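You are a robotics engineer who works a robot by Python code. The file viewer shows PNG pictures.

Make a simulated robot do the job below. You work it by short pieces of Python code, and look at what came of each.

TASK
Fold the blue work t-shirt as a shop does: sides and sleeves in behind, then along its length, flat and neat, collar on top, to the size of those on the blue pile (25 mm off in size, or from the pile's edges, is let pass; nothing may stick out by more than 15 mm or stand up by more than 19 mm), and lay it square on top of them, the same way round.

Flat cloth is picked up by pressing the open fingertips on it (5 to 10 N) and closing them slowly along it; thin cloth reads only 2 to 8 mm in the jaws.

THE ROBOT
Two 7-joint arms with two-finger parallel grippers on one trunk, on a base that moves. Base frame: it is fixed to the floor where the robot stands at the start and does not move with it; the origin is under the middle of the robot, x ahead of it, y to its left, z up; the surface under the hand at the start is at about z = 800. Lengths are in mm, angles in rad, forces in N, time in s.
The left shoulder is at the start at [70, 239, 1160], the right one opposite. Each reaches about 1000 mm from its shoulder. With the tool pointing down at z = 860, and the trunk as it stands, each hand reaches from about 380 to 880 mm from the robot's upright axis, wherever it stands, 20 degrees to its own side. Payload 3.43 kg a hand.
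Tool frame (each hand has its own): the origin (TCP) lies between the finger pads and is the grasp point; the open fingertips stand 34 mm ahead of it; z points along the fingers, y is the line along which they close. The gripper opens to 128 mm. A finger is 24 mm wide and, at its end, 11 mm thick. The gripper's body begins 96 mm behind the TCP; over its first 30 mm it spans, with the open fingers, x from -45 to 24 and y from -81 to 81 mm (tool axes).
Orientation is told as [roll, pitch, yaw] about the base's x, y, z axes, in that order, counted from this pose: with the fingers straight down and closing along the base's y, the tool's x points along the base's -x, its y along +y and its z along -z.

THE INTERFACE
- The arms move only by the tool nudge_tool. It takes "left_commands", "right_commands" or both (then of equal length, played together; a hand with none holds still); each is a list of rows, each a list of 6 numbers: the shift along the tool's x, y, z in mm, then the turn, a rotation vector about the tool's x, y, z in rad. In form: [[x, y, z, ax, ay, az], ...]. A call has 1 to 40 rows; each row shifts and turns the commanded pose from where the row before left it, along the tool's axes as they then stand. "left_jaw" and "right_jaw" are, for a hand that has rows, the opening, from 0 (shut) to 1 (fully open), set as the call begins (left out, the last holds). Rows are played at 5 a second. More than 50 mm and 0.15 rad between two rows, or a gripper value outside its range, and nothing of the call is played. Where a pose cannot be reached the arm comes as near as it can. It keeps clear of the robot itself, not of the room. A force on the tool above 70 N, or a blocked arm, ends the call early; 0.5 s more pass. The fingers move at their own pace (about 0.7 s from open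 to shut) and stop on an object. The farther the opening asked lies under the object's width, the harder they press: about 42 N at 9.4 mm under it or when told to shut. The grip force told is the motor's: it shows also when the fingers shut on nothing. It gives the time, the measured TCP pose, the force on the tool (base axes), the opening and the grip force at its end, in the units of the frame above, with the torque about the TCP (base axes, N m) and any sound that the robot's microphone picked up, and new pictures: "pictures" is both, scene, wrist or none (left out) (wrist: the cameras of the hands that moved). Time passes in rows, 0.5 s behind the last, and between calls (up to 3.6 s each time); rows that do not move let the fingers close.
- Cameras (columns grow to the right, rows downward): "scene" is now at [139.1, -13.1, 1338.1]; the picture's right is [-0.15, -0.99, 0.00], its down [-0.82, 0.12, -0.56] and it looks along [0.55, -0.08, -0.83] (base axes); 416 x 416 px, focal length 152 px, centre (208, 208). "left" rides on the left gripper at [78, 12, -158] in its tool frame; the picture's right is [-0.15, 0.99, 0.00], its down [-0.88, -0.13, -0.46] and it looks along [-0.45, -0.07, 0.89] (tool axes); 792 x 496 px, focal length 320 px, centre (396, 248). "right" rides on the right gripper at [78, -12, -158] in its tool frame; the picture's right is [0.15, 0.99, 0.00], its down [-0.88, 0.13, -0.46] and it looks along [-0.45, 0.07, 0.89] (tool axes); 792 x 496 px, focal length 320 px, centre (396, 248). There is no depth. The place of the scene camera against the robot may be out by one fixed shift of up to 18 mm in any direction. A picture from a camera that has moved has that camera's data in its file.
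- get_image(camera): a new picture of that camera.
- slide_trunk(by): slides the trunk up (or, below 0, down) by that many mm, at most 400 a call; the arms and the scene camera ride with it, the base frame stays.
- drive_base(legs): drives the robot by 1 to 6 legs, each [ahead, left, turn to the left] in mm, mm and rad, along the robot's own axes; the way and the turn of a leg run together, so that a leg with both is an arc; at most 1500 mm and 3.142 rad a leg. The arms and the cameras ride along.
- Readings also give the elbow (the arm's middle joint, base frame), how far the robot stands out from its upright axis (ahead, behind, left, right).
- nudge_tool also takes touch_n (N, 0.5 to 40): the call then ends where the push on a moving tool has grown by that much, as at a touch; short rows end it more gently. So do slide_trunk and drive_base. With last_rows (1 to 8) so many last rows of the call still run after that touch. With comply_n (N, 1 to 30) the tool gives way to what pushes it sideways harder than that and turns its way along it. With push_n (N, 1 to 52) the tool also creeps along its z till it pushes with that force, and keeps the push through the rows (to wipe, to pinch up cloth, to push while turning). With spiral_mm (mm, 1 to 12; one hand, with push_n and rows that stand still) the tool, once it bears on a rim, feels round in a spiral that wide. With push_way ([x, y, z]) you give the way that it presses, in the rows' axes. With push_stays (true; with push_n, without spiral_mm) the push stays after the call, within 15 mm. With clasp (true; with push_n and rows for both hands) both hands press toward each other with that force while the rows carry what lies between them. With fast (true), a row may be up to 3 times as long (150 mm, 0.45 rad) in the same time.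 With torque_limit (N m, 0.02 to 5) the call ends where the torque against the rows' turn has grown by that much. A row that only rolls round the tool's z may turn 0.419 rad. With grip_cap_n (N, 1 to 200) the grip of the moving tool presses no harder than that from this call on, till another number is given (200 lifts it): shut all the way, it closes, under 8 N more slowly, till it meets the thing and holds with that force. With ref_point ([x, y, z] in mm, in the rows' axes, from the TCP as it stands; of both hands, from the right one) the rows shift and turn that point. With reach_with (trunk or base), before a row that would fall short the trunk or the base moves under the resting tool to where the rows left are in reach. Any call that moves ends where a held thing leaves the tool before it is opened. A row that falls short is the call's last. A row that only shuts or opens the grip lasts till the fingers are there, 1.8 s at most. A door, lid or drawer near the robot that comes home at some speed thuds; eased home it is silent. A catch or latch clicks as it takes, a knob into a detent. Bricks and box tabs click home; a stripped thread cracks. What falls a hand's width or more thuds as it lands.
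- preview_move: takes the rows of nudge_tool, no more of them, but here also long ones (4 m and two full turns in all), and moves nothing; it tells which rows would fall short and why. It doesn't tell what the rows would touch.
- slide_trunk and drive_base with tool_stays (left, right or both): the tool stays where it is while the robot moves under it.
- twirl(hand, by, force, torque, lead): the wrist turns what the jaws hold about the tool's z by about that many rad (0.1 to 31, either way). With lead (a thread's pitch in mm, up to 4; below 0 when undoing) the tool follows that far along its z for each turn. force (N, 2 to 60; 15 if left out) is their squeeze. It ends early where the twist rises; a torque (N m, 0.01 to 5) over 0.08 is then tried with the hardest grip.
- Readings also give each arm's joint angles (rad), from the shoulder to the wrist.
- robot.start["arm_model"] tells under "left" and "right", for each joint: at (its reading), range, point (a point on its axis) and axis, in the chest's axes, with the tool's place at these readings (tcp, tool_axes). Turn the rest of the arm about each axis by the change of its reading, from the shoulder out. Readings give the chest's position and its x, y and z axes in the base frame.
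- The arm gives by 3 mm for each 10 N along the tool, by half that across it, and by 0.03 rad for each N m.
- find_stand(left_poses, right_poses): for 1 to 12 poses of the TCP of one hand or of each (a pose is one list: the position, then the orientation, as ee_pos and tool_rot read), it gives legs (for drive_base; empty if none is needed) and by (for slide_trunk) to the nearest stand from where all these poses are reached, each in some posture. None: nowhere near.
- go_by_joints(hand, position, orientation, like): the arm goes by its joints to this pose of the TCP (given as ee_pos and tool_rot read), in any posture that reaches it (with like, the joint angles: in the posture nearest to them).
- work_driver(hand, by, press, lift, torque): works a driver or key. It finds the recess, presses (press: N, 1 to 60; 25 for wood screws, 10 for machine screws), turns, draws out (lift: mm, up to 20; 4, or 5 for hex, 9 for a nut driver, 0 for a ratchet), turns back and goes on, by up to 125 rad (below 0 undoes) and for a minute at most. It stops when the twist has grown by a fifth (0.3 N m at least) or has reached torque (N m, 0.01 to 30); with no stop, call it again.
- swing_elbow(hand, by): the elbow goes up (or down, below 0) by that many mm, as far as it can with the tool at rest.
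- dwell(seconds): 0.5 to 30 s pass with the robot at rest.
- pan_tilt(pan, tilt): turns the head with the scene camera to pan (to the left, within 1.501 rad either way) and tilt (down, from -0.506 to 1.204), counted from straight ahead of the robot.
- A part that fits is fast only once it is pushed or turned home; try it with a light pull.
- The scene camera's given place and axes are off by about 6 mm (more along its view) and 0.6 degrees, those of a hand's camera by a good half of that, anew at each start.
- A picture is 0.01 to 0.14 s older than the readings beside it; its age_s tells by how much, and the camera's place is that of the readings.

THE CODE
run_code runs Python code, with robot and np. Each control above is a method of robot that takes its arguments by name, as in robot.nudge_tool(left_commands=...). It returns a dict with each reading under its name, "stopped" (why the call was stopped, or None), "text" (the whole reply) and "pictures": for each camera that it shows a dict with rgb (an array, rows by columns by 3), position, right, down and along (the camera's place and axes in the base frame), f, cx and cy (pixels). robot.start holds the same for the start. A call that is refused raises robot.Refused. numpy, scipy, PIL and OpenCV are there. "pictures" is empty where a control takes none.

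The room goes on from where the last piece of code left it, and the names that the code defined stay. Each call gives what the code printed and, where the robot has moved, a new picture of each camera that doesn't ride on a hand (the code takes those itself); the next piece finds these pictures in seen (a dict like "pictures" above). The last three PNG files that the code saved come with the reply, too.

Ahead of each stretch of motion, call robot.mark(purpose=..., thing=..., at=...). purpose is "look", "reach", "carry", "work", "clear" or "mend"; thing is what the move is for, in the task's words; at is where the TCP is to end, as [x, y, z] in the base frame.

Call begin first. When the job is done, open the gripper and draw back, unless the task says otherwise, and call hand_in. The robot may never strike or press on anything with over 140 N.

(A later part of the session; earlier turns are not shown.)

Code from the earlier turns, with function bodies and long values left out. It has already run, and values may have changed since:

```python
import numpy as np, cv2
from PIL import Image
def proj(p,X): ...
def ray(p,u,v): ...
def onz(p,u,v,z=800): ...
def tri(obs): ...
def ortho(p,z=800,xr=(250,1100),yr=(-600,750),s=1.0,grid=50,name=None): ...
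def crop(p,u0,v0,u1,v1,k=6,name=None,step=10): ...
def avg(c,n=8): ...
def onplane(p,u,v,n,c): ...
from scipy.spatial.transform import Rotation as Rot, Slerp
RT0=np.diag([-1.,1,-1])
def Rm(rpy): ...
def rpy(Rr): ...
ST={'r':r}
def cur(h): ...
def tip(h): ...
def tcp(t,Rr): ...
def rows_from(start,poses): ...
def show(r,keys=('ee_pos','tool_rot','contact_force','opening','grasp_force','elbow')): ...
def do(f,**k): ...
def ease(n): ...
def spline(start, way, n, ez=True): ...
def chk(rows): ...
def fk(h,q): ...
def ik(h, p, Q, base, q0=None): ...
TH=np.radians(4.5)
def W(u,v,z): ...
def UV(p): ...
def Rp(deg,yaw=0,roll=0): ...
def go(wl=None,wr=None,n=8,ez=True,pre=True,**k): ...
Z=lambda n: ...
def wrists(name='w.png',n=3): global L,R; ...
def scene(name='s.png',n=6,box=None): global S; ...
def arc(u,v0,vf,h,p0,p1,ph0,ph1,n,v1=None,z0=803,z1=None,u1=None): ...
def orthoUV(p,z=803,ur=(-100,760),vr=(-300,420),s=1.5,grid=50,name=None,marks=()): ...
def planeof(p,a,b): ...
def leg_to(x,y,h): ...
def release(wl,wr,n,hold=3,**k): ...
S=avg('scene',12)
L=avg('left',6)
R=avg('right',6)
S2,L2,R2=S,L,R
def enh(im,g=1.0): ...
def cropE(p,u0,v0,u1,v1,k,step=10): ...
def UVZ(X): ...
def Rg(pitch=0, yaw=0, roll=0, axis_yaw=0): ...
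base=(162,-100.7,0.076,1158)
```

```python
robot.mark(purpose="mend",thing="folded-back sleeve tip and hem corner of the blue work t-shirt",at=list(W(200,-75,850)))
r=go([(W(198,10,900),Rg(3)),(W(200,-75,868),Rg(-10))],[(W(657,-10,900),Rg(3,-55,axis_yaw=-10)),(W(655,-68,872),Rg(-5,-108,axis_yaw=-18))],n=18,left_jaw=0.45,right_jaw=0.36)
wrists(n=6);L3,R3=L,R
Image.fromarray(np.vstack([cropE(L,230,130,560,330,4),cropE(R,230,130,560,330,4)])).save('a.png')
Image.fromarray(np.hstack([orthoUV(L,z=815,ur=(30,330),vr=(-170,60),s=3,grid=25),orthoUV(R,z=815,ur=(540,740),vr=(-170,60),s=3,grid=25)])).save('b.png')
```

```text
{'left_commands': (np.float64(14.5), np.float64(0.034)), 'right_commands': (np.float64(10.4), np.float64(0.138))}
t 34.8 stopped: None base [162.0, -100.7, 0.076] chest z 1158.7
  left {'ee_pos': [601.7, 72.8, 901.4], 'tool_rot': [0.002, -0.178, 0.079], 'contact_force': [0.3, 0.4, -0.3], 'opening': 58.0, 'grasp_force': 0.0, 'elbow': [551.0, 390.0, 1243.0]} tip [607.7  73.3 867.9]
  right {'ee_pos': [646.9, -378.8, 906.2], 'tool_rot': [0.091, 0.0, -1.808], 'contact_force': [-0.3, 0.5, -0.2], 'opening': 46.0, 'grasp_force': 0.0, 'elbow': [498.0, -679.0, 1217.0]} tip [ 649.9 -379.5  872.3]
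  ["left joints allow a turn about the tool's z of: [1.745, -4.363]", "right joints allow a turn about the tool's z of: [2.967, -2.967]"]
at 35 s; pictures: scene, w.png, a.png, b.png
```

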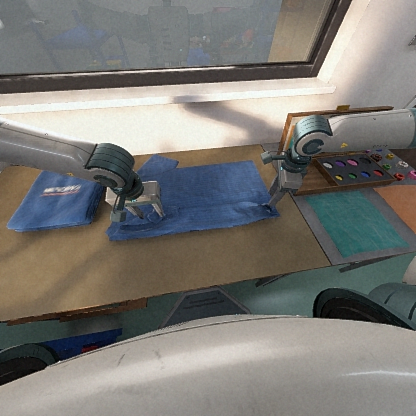

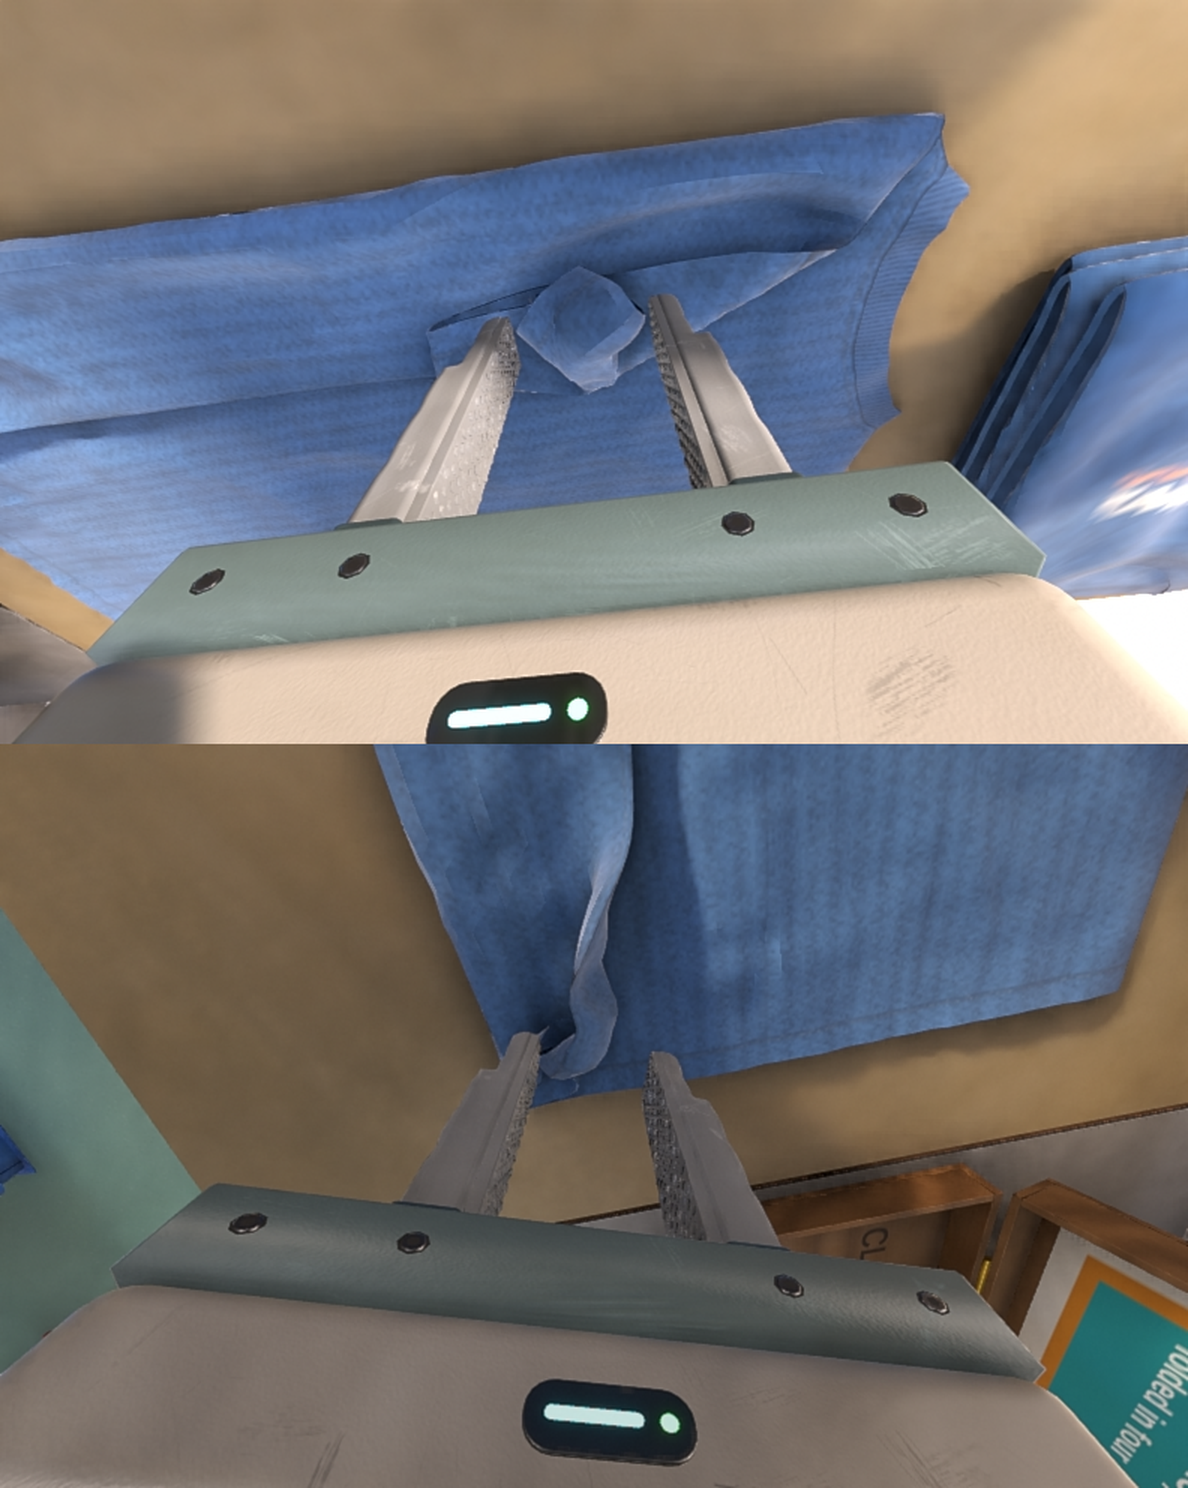

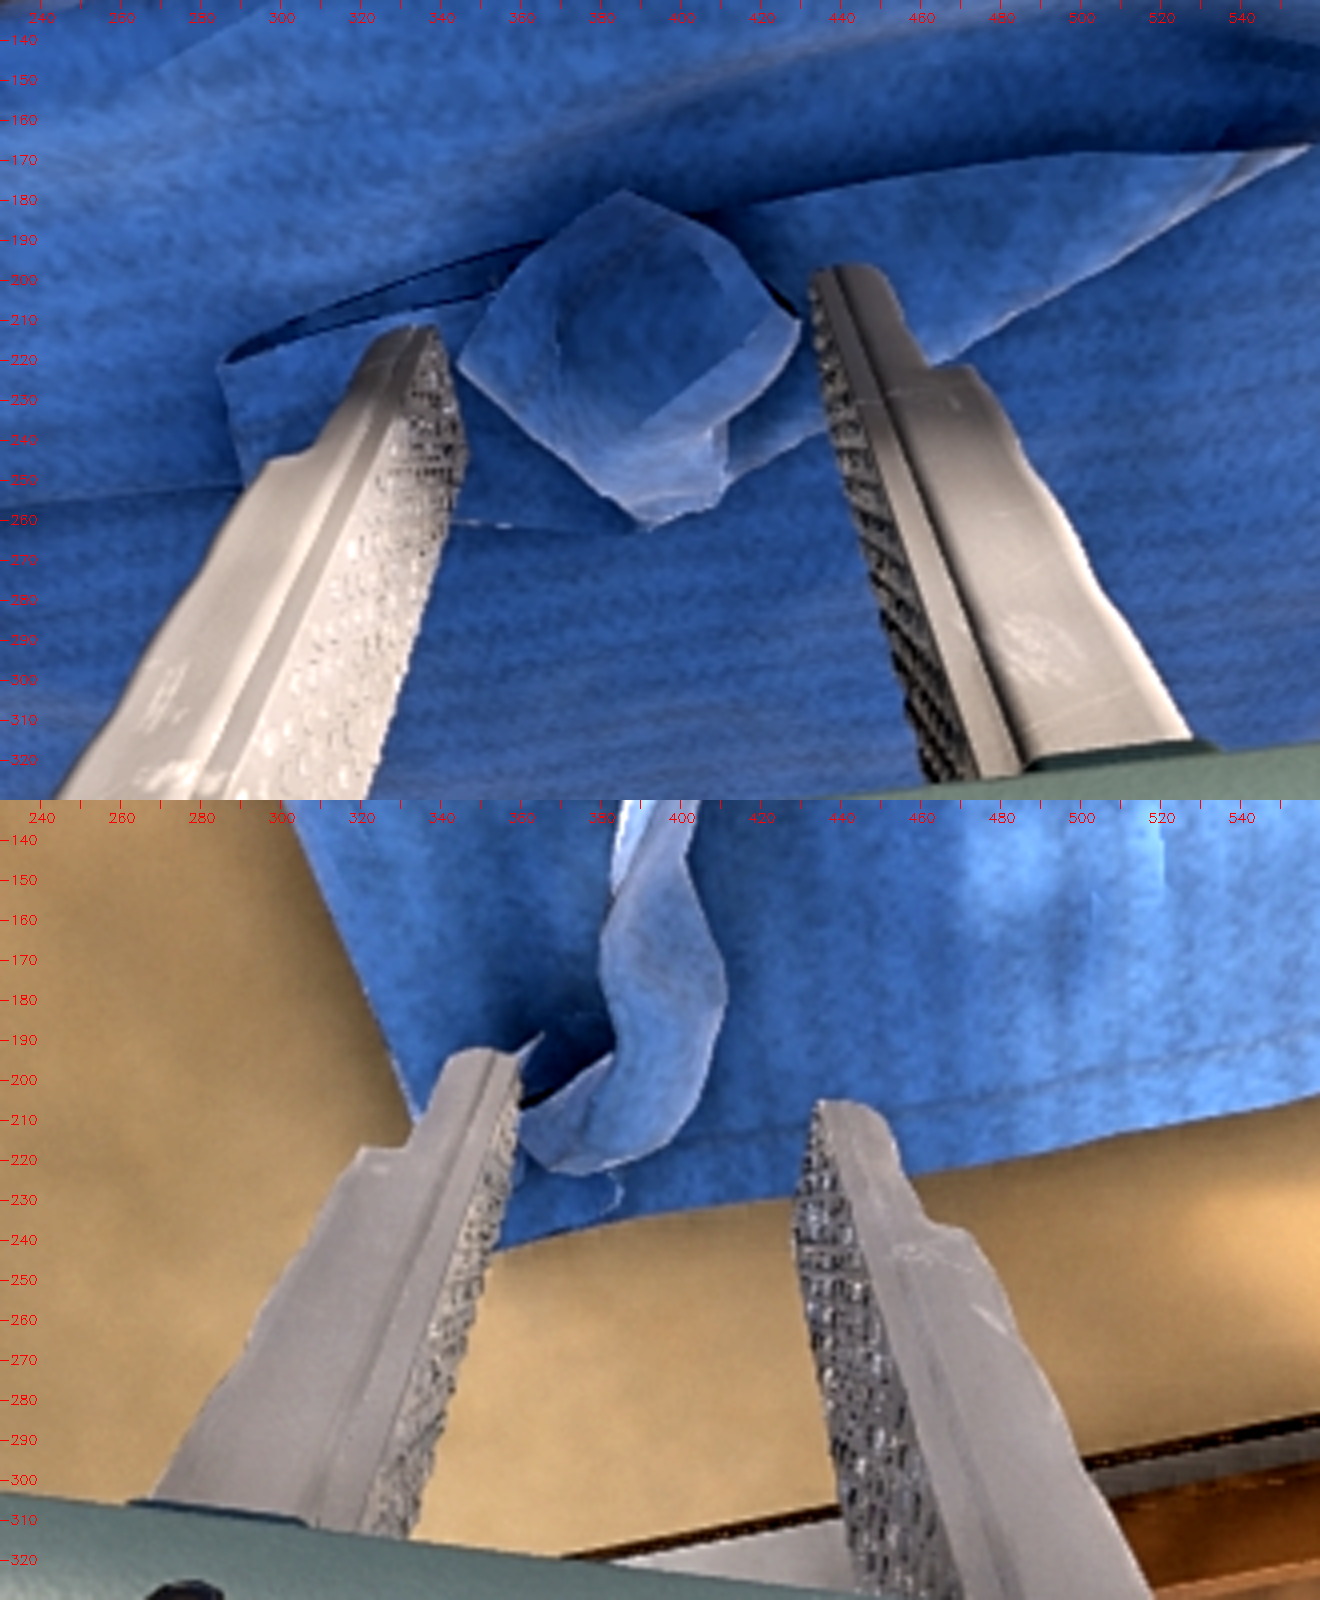

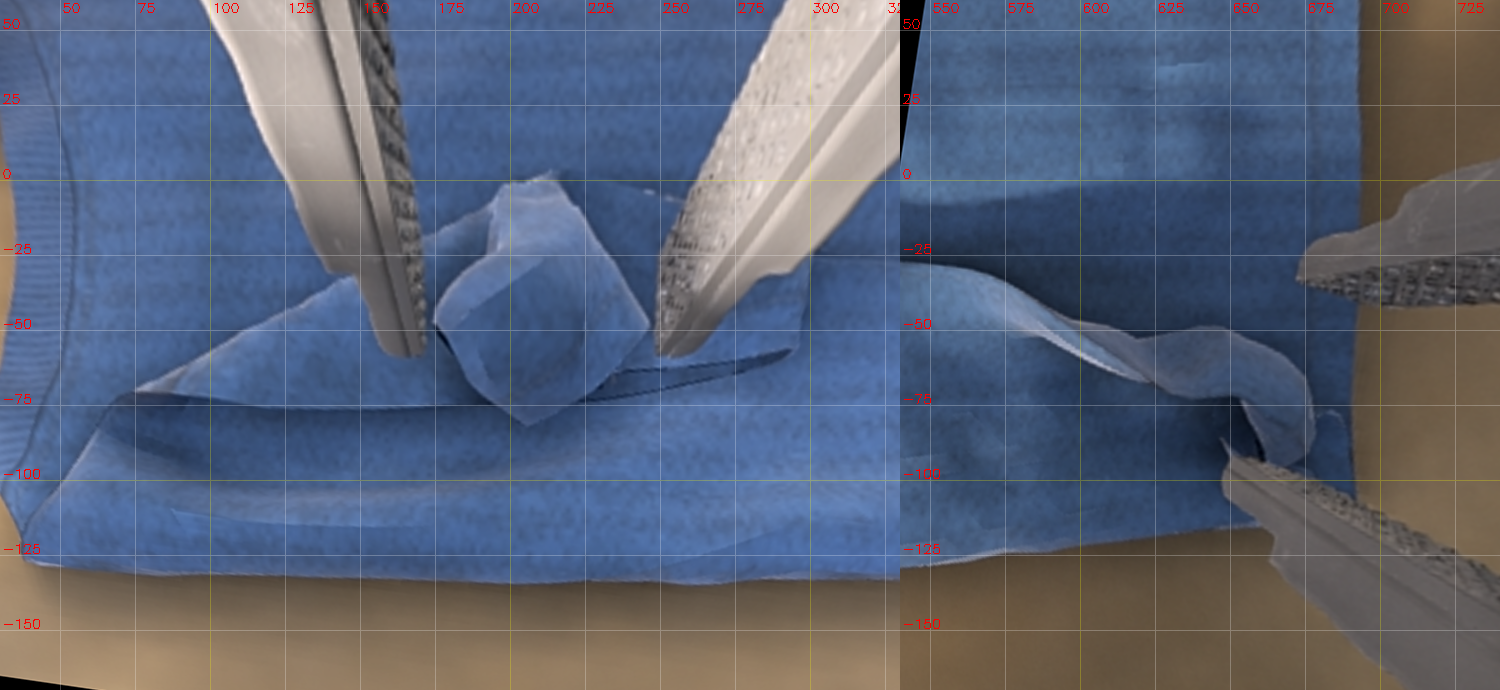

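```python
for a,b in [((309,15),(344,222)),((252,20),(284,222)),((357,82),(393,261)),((378,66),(409,255)),((377,25),(412,236))]:
    X,e=tri([(L2,*a),(L3,*b)]);print('L',UVZ(X),e)
for a,b in [((408,7),(360,208)),((448,38),(380,165)),((421,80),(411,180)),((470,57),(383,152)),((398,52),(398,214)),((393,21),(372,222)),((432,35),(383,192)),((451,80),(402,145))]:
    X,e=tri([(R2,*a),(R3,*b)]);print('R',UVZ(X),e)
for z in(810,820,830): print(z,UVZ(onz(L3,386,177.5,z)),UVZ(onz(S2,156.5,223.5,z)),UVZ(onz(R3,365,188,z)))
X,e=tri([(L3,386,177.5),(S2,156.5,223.5)]);print(UVZ(X),e)
```

```text
L [244.7 -53.2 824.3] [array([ 0.2, -0. ]), array([-0.2,  0. ])]
L [293.  -59.  820.9] [array([-0.3, -0.1]), array([ 0.3, -0.1])]
L [ 2.141e+02 -6.000e-01  8.175e+02] [array([ 2.1, -0.3]), array([-1.9,  0.4])]
L [196.5  -8.7 821.7] [array([-0.4,  0. ]), array([ 0.4, -0.1])]
L [191.9 -34.8 830.3] [array([ 0.1, -0. ]), array([-0.1, -0. ])]
R [664.2 -96.6 818.4] [array([2.9, 5.5]), array([-2.7,  4.6])]
R [630.1 -74.2 832.5] [array([3.2, 5.1]), array([-3. ,  5.4])]
R [647.8 -49.6 813.8] [array([0.3, 0.4]), array([-0.2,  0.4])]
R [615.8 -66.3 837.8] [array([-1.2, -2.3]), array([ 1.6, -2.3])]
R [670.3 -64.7 823.1] [array([0.2, 0.2]), array([-0.1,  0.2])]
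R [676.7 -87.9 816.5] [array([1. , 1.9]), array([-1. ,  1.5])]
R [645.6 -73.8 838.9] [array([0.9, 1.7]), array([-1. ,  1.5])]
R [621.1 -53.1 812.2] [array([1.1, 1.6]), array([-1.1,  1.9])]
810 [205.8 -79.5 810. ] [195.  -84.3 810. ] [647.9 -86.7 810. ]
820 [205.1 -84.1 820. ] [197.9 -90.2 820. ] [644.9 -86.1 820. ]
830 [204.4 -88.6 830. ] [200.9 -96.2 830. ] [641.9 -85.5 830. ]
[202.8 -94.4 834. ] [array([ 0.9, -5.5]), array([ 0.2, -1. ])]
at 35 s; pictures: none, as the robot has not moved
```

```python
QE=lambda p,y=-116: Rg(p,y,axis_yaw=y+90)
r=go([(W(206,-80,835),Rg(-12)),(W(206,-79,811),Rg(-12))],[(W(657,-81,850),QE(-8)),(W(657,-80,820),QE(-8))],n=6,left_jaw=0.38,right_jaw=0.38)
wrists('a.png')
if r:
    r=do(robot.nudge_tool,left_commands=Z(6),right_commands=Z(6),left_jaw=0,right_jaw=0,grip_cap_n=30)
    wrists()
```

```text
{'left_commands': (np.float64(12.2), np.float64(0.011)), 'right_commands': (np.float64(13.5), np.float64(0.052))}
t 36.5 stopped: None base [162.0, -100.7, 0.076] chest z 1158.7
  left {'ee_pos': [597.2, 67.0, 844.0], 'tool_rot': [0.002, -0.206, 0.079], 'contact_force': [-0.4, 0.7, 0.2], 'opening': 48.8, 'grasp_force': 0.1, 'elbow': [567.0, 378.0, 1200.0]} tip [604.1  67.6 810.7]
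  right {'ee_pos': [634.3, -380.5, 853.6], 'tool_rot': [0.136, 0.004, -1.948], 'contact_force': [-0.7, 0.5, 0.1], 'opening': 49.0, 'grasp_force': 0.1, 'elbow': [504.0, -678.0, 1189.0]} tip [ 638.6 -382.1  819.9]
  ["left joints allow a turn about the tool's z of: [1.92, -4.538]", "right joints allow a turn about the tool's z of: [2.793, -3.316]"]
t 39.3 stopped: None base [162.0, -100.7, 0.076] chest z 1159.3
  left {'ee_pos': [597.0, 67.4, 844.0], 'tool_rot': [0.003, -0.206, 0.08], 'contact_force': [-0.1, 0.6, -0.4], 'opening': 3.2, 'grasp_force': 26.7, 'elbow': [567.0, 377.0, 1200.0]} tip [603.9  68.1 810.7]
  right {'ee_pos': [634.1, -379.7, 853.7], 'tool_rot': [0.133, 0.0, -1.95], 'contact_force': [-0.9, 0.6, 0.7], 'opening': 3.6, 'grasp_force': 26.0, 'elbow': [507.0, -675.0, 1194.0]} tip [ 638.3 -381.4  820. ]
  ["left joints allow a turn about the tool's z of: [1.92, -4.538]", "right joints allow a turn about the tool's z of: [2.793, -3.316]"]
at 39 s; pictures: scene, a.png, w.png
```

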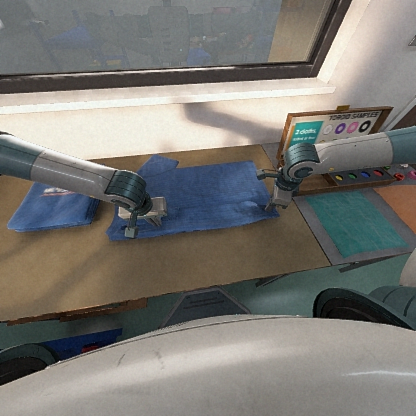

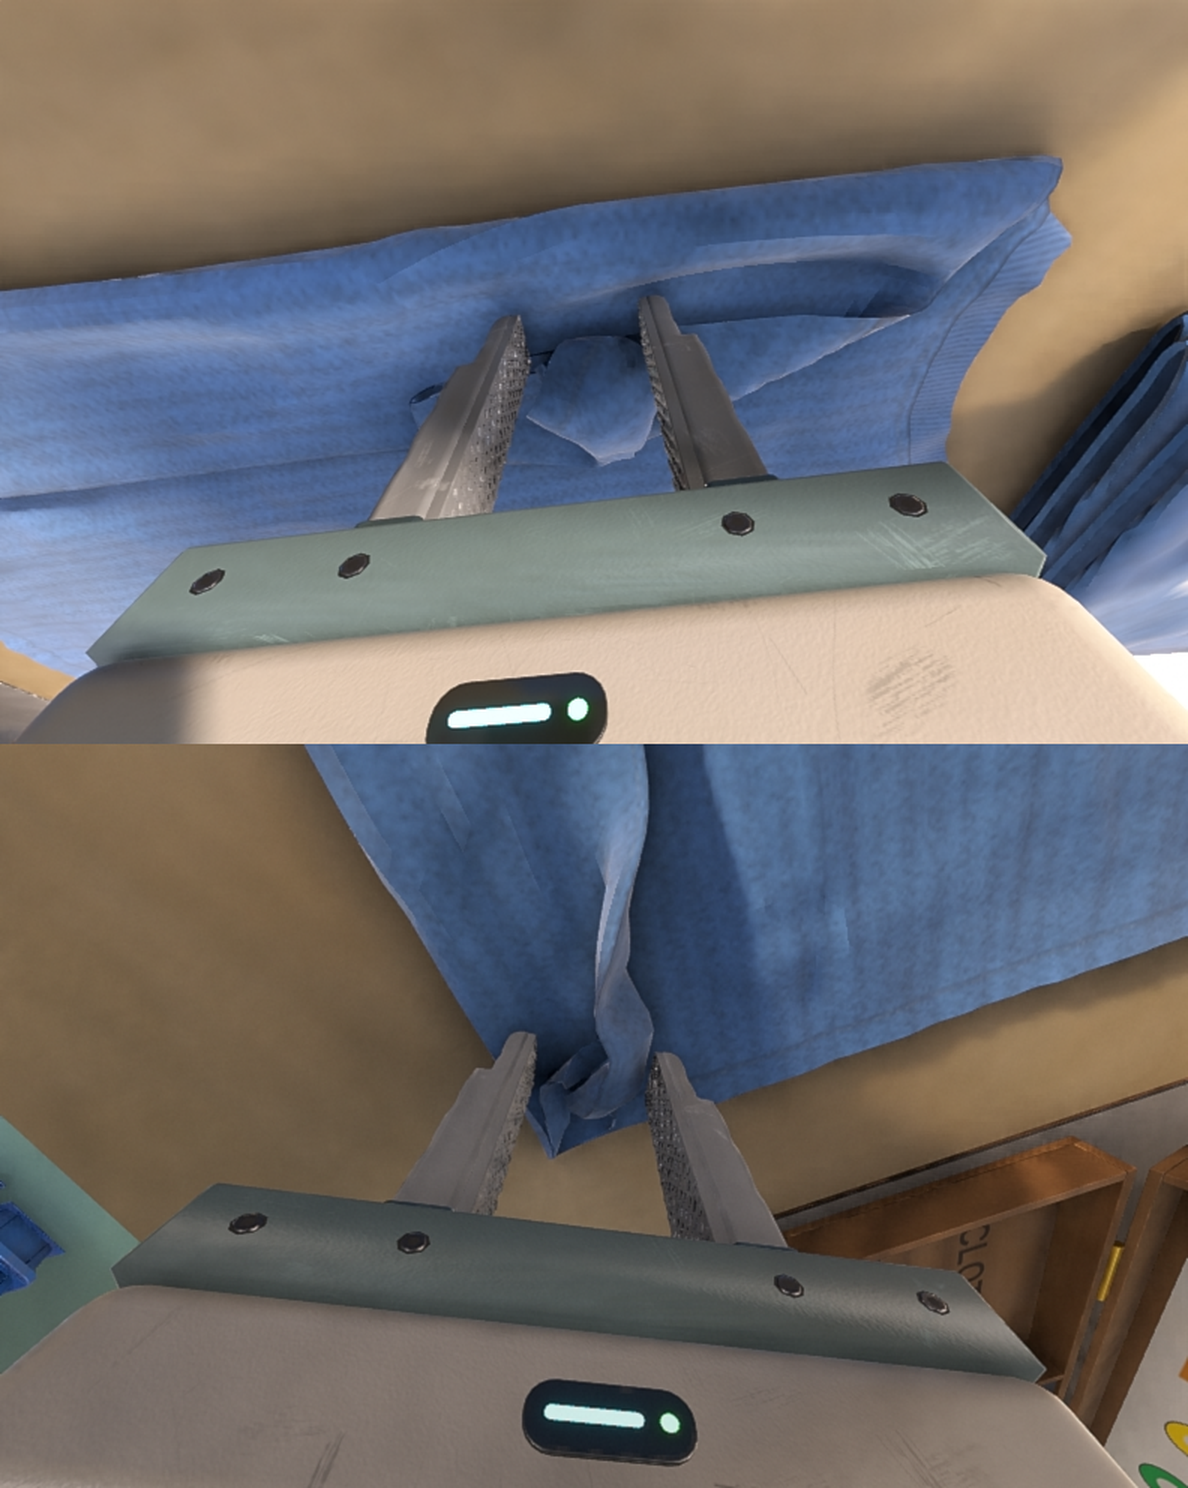

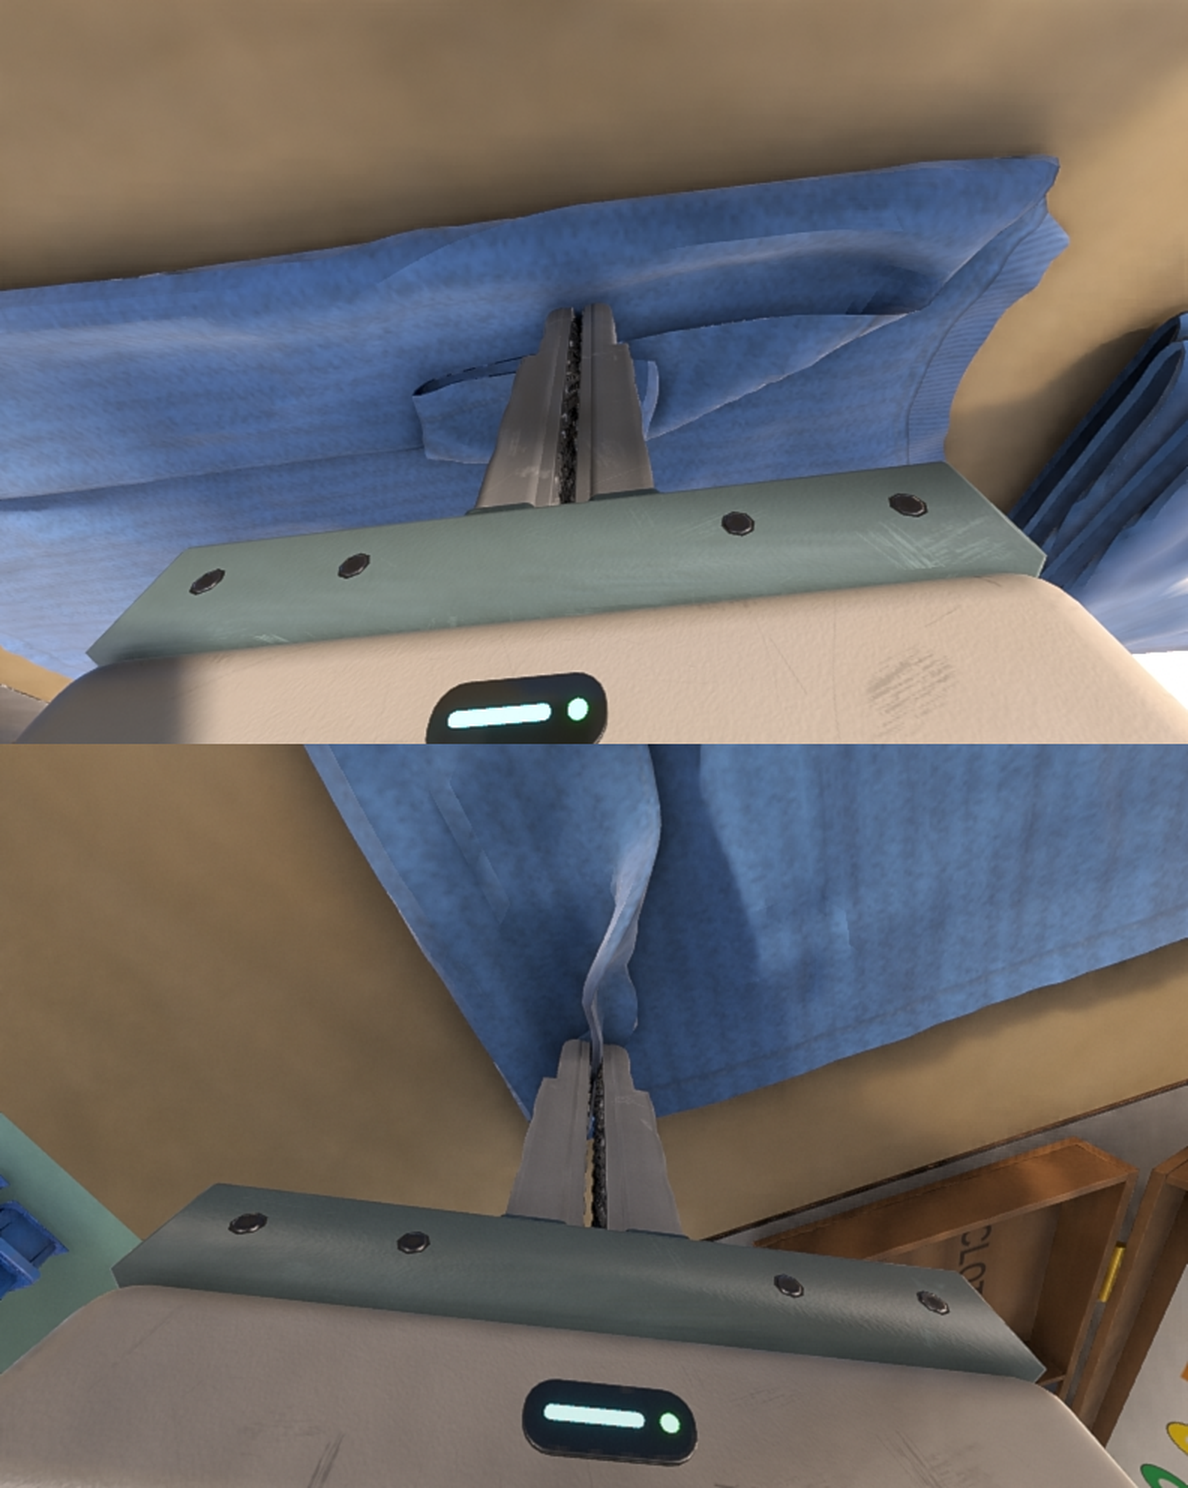

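```python
robot.mark(purpose="mend",thing="folded-back sleeve tip and hem corner of the blue work t-shirt",at=list(W(176,100,845)))
r=go([(W(203,-58,848),Rg(-2)),(W(193,-5,868),Rg(18)),(W(182,52,850),Rg(40))],[(W(662,-72,845),QE(2,-112)),(W(668,-58,860),QE(15,-104)),(W(673,-42,850),QE(30,-96))],n=12)
wrists();scene(box=(80,150,320,270))
Image.fromarray(np.hstack([orthoUV(L,z=808,ur=(0,380),vr=(-170,130),s=2.5,grid=25),orthoUV(R,z=808,ur=(500,740),vr=(-170,130),s=2.5,grid=25)])).save('b.png')
```

```text
{'left_commands': (np.float64(19.1), np.float64(0.097)), 'right_commands': (np.float64(9.7), np.float64(0.08))}
t 42.3 stopped: None base [162.0, -100.7, 0.076] chest z 1158.5
  left {'ee_pos': [754.9, 102.8, 877.0], 'tool_rot': [-0.003, 0.693, 0.075], 'contact_force': [-1.8, -1.9, 1.9], 'opening': 3.2, 'grasp_force': 25.9, 'elbow': [617.0, 278.0, 1151.0]} tip [733.2 101.1 850.8]
  right {'ee_pos': [695.0, -395.6, 879.8], 'tool_rot': [-0.517, 0.0, -1.597], 'contact_force': [-0.3, -1.5, 0.6], 'opening': 3.6, 'grasp_force': 25.9, 'elbow': [570.0, -616.0, 1194.0]} tip [ 678.2 -395.2  850.2]
  ["left joints allow a turn about the tool's z of: [0.524, -5.76]", "right joints allow a turn about the tool's z of: [3.84, -2.269]"]
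at 43 s; pictures: scene, w.png, s.png, b.png
```

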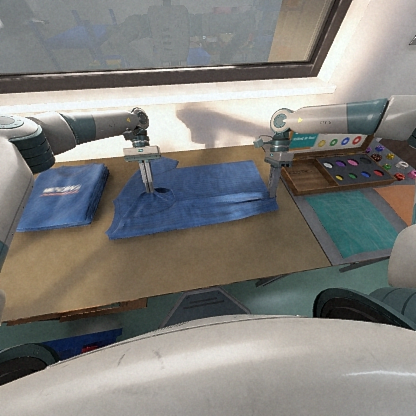

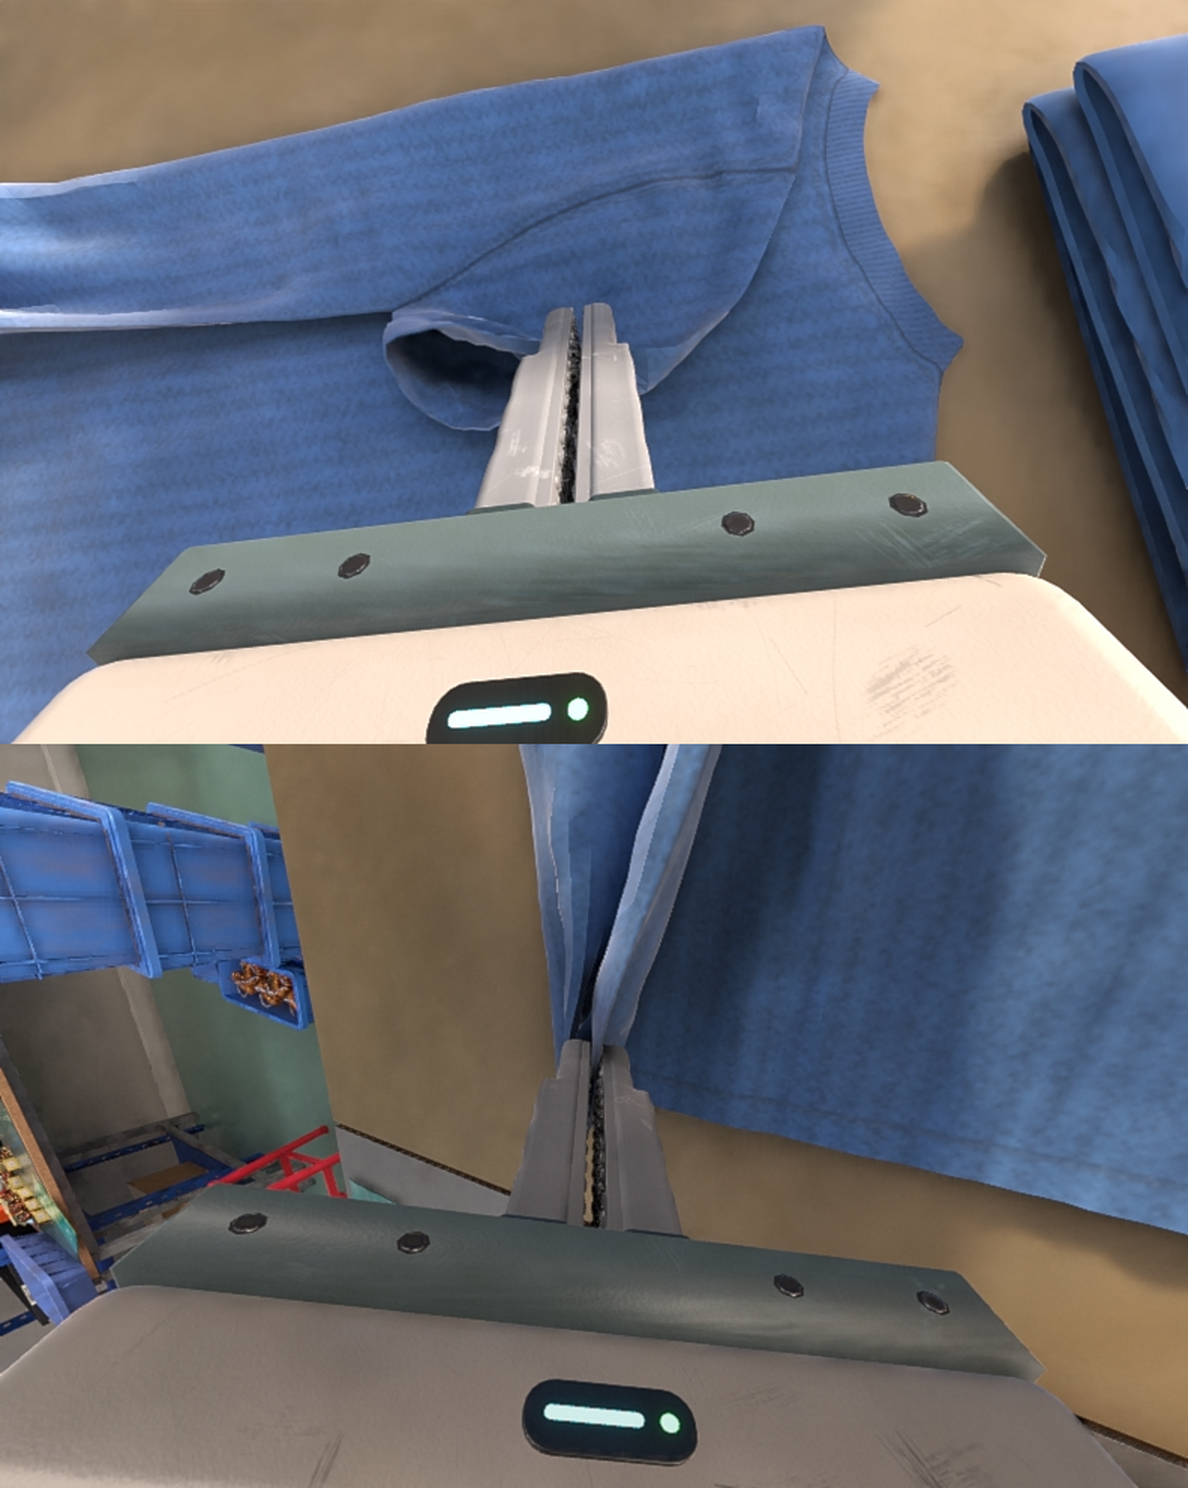

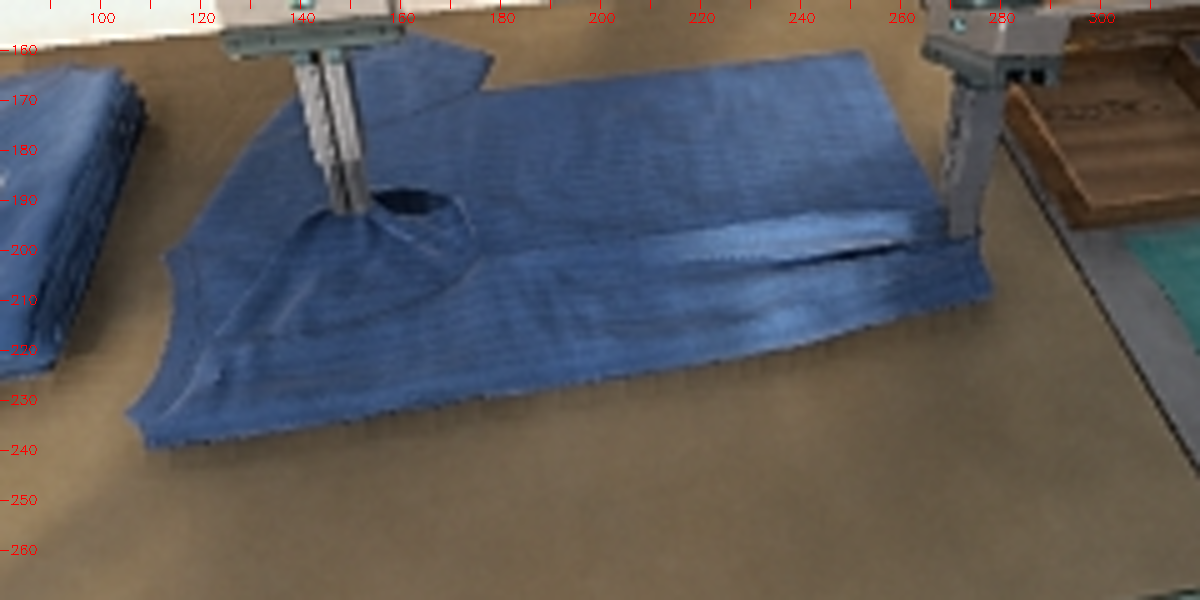

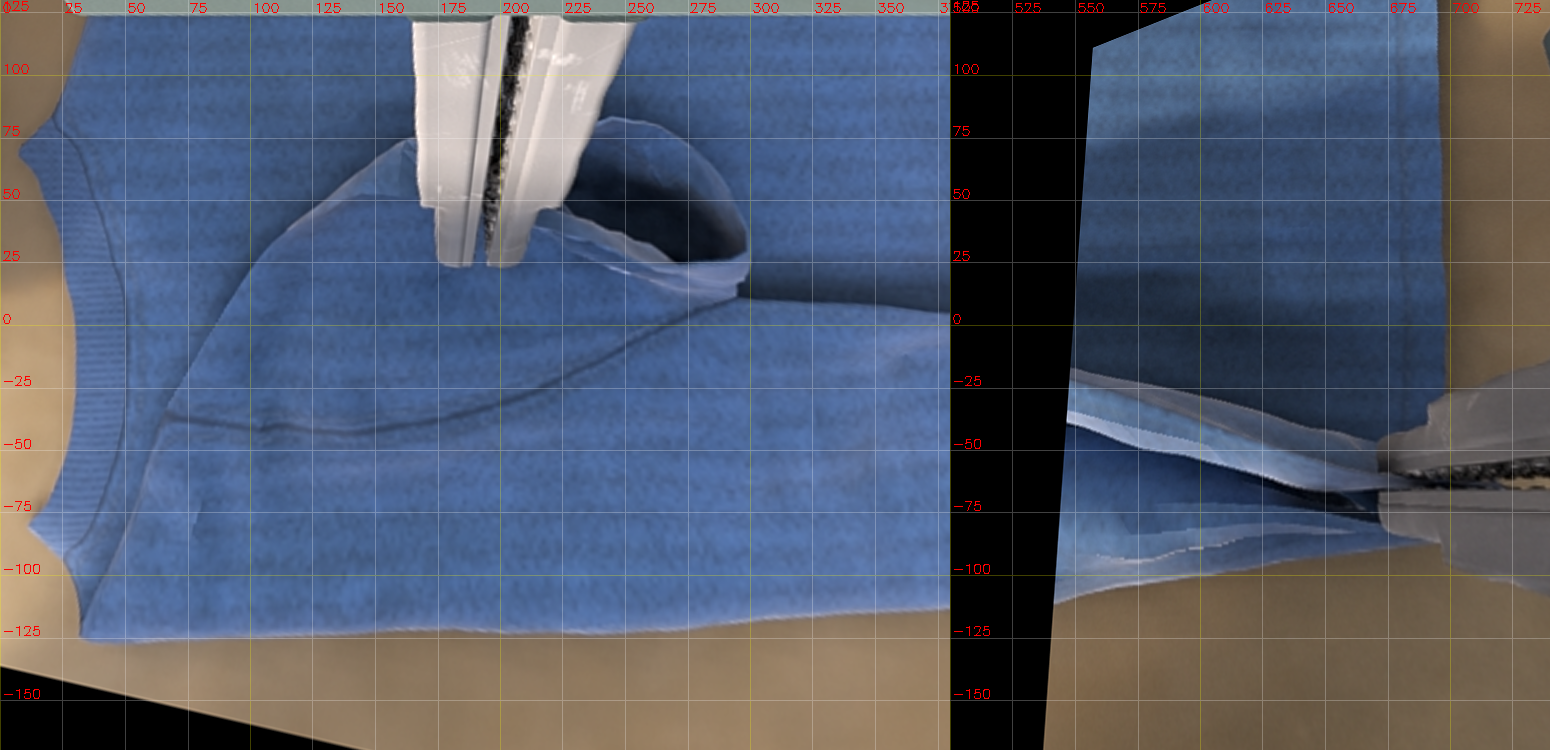

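```python
robot.mark(purpose="mend",thing="hem corner of the blue work t-shirt",at=list(W(673,-115,870)))
r=go(None,[(W(673,-62,858),QE(22,-95)),(W(673,-90,858),QE(12,-93)),(W(673,-118,838),QE(3,-92))],n=8)
R4=avg('right',4)
r=do(robot.nudge_tool,right_commands=Z(3),right_jaw=0.3)
wrists();scene(box=(80,150,320,270))
Image.fromarray(np.vstack([cropE(R4,230,90,560,290,4),cropE(R,230,90,560,290,4)])).save('a.png')
```

```text
{'right_commands': (np.float64(14.7), np.float64(0.075))}
t 44.7 stopped: None base [162.0, -100.7, 0.076] chest z 1158.2
  left {'ee_pos': [755.1, 102.7, 876.9], 'tool_rot': [-0.003, 0.693, 0.075], 'contact_force': [-2.1, -2.4, 2.1], 'opening': 3.2, 'grasp_force': 26.7, 'elbow': [617.0, 277.0, 1150.0]} tip [733.4 101.  850.7]
  right {'ee_pos': [604.3, -401.7, 872.2], 'tool_rot': [-0.056, 0.004, -1.524], 'contact_force': [0.5, 0.9, 0.1], 'opening': 3.6, 'grasp_force': 25.7, 'elbow': [474.0, -698.0, 1195.0]} tip [ 602.4 -401.7  838.3]
  ["right joints allow a turn about the tool's z of: [3.316, -2.618]"]
t 45.6 stopped: None base [162.0, -100.7, 0.076] chest z 1158.2
  left {'ee_pos': [755.2, 102.8, 876.9], 'tool_rot': [-0.003, 0.693, 0.075], 'contact_force': [-1.5, -1.4, 2.0], 'opening': 3.2, 'grasp_force': 26.0, 'elbow': [617.0, 277.0, 1151.0]} tip [733.5 101.1 850.7]
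  right {'ee_pos': [604.5, -401.2, 872.0], 'tool_rot': [-0.058, -0.004, -1.524], 'contact_force': [0.1, 0.6, 0.6], 'opening': 38.6, 'grasp_force': 0.0, 'elbow': [477.0, -696.0, 1196.0]} tip [ 602.5 -401.4  838.1]
  ["right joints allow a turn about the tool's z of: [3.316, -2.618]"]
at 46 s; pictures: scene, w.png, s.png, a.png
```

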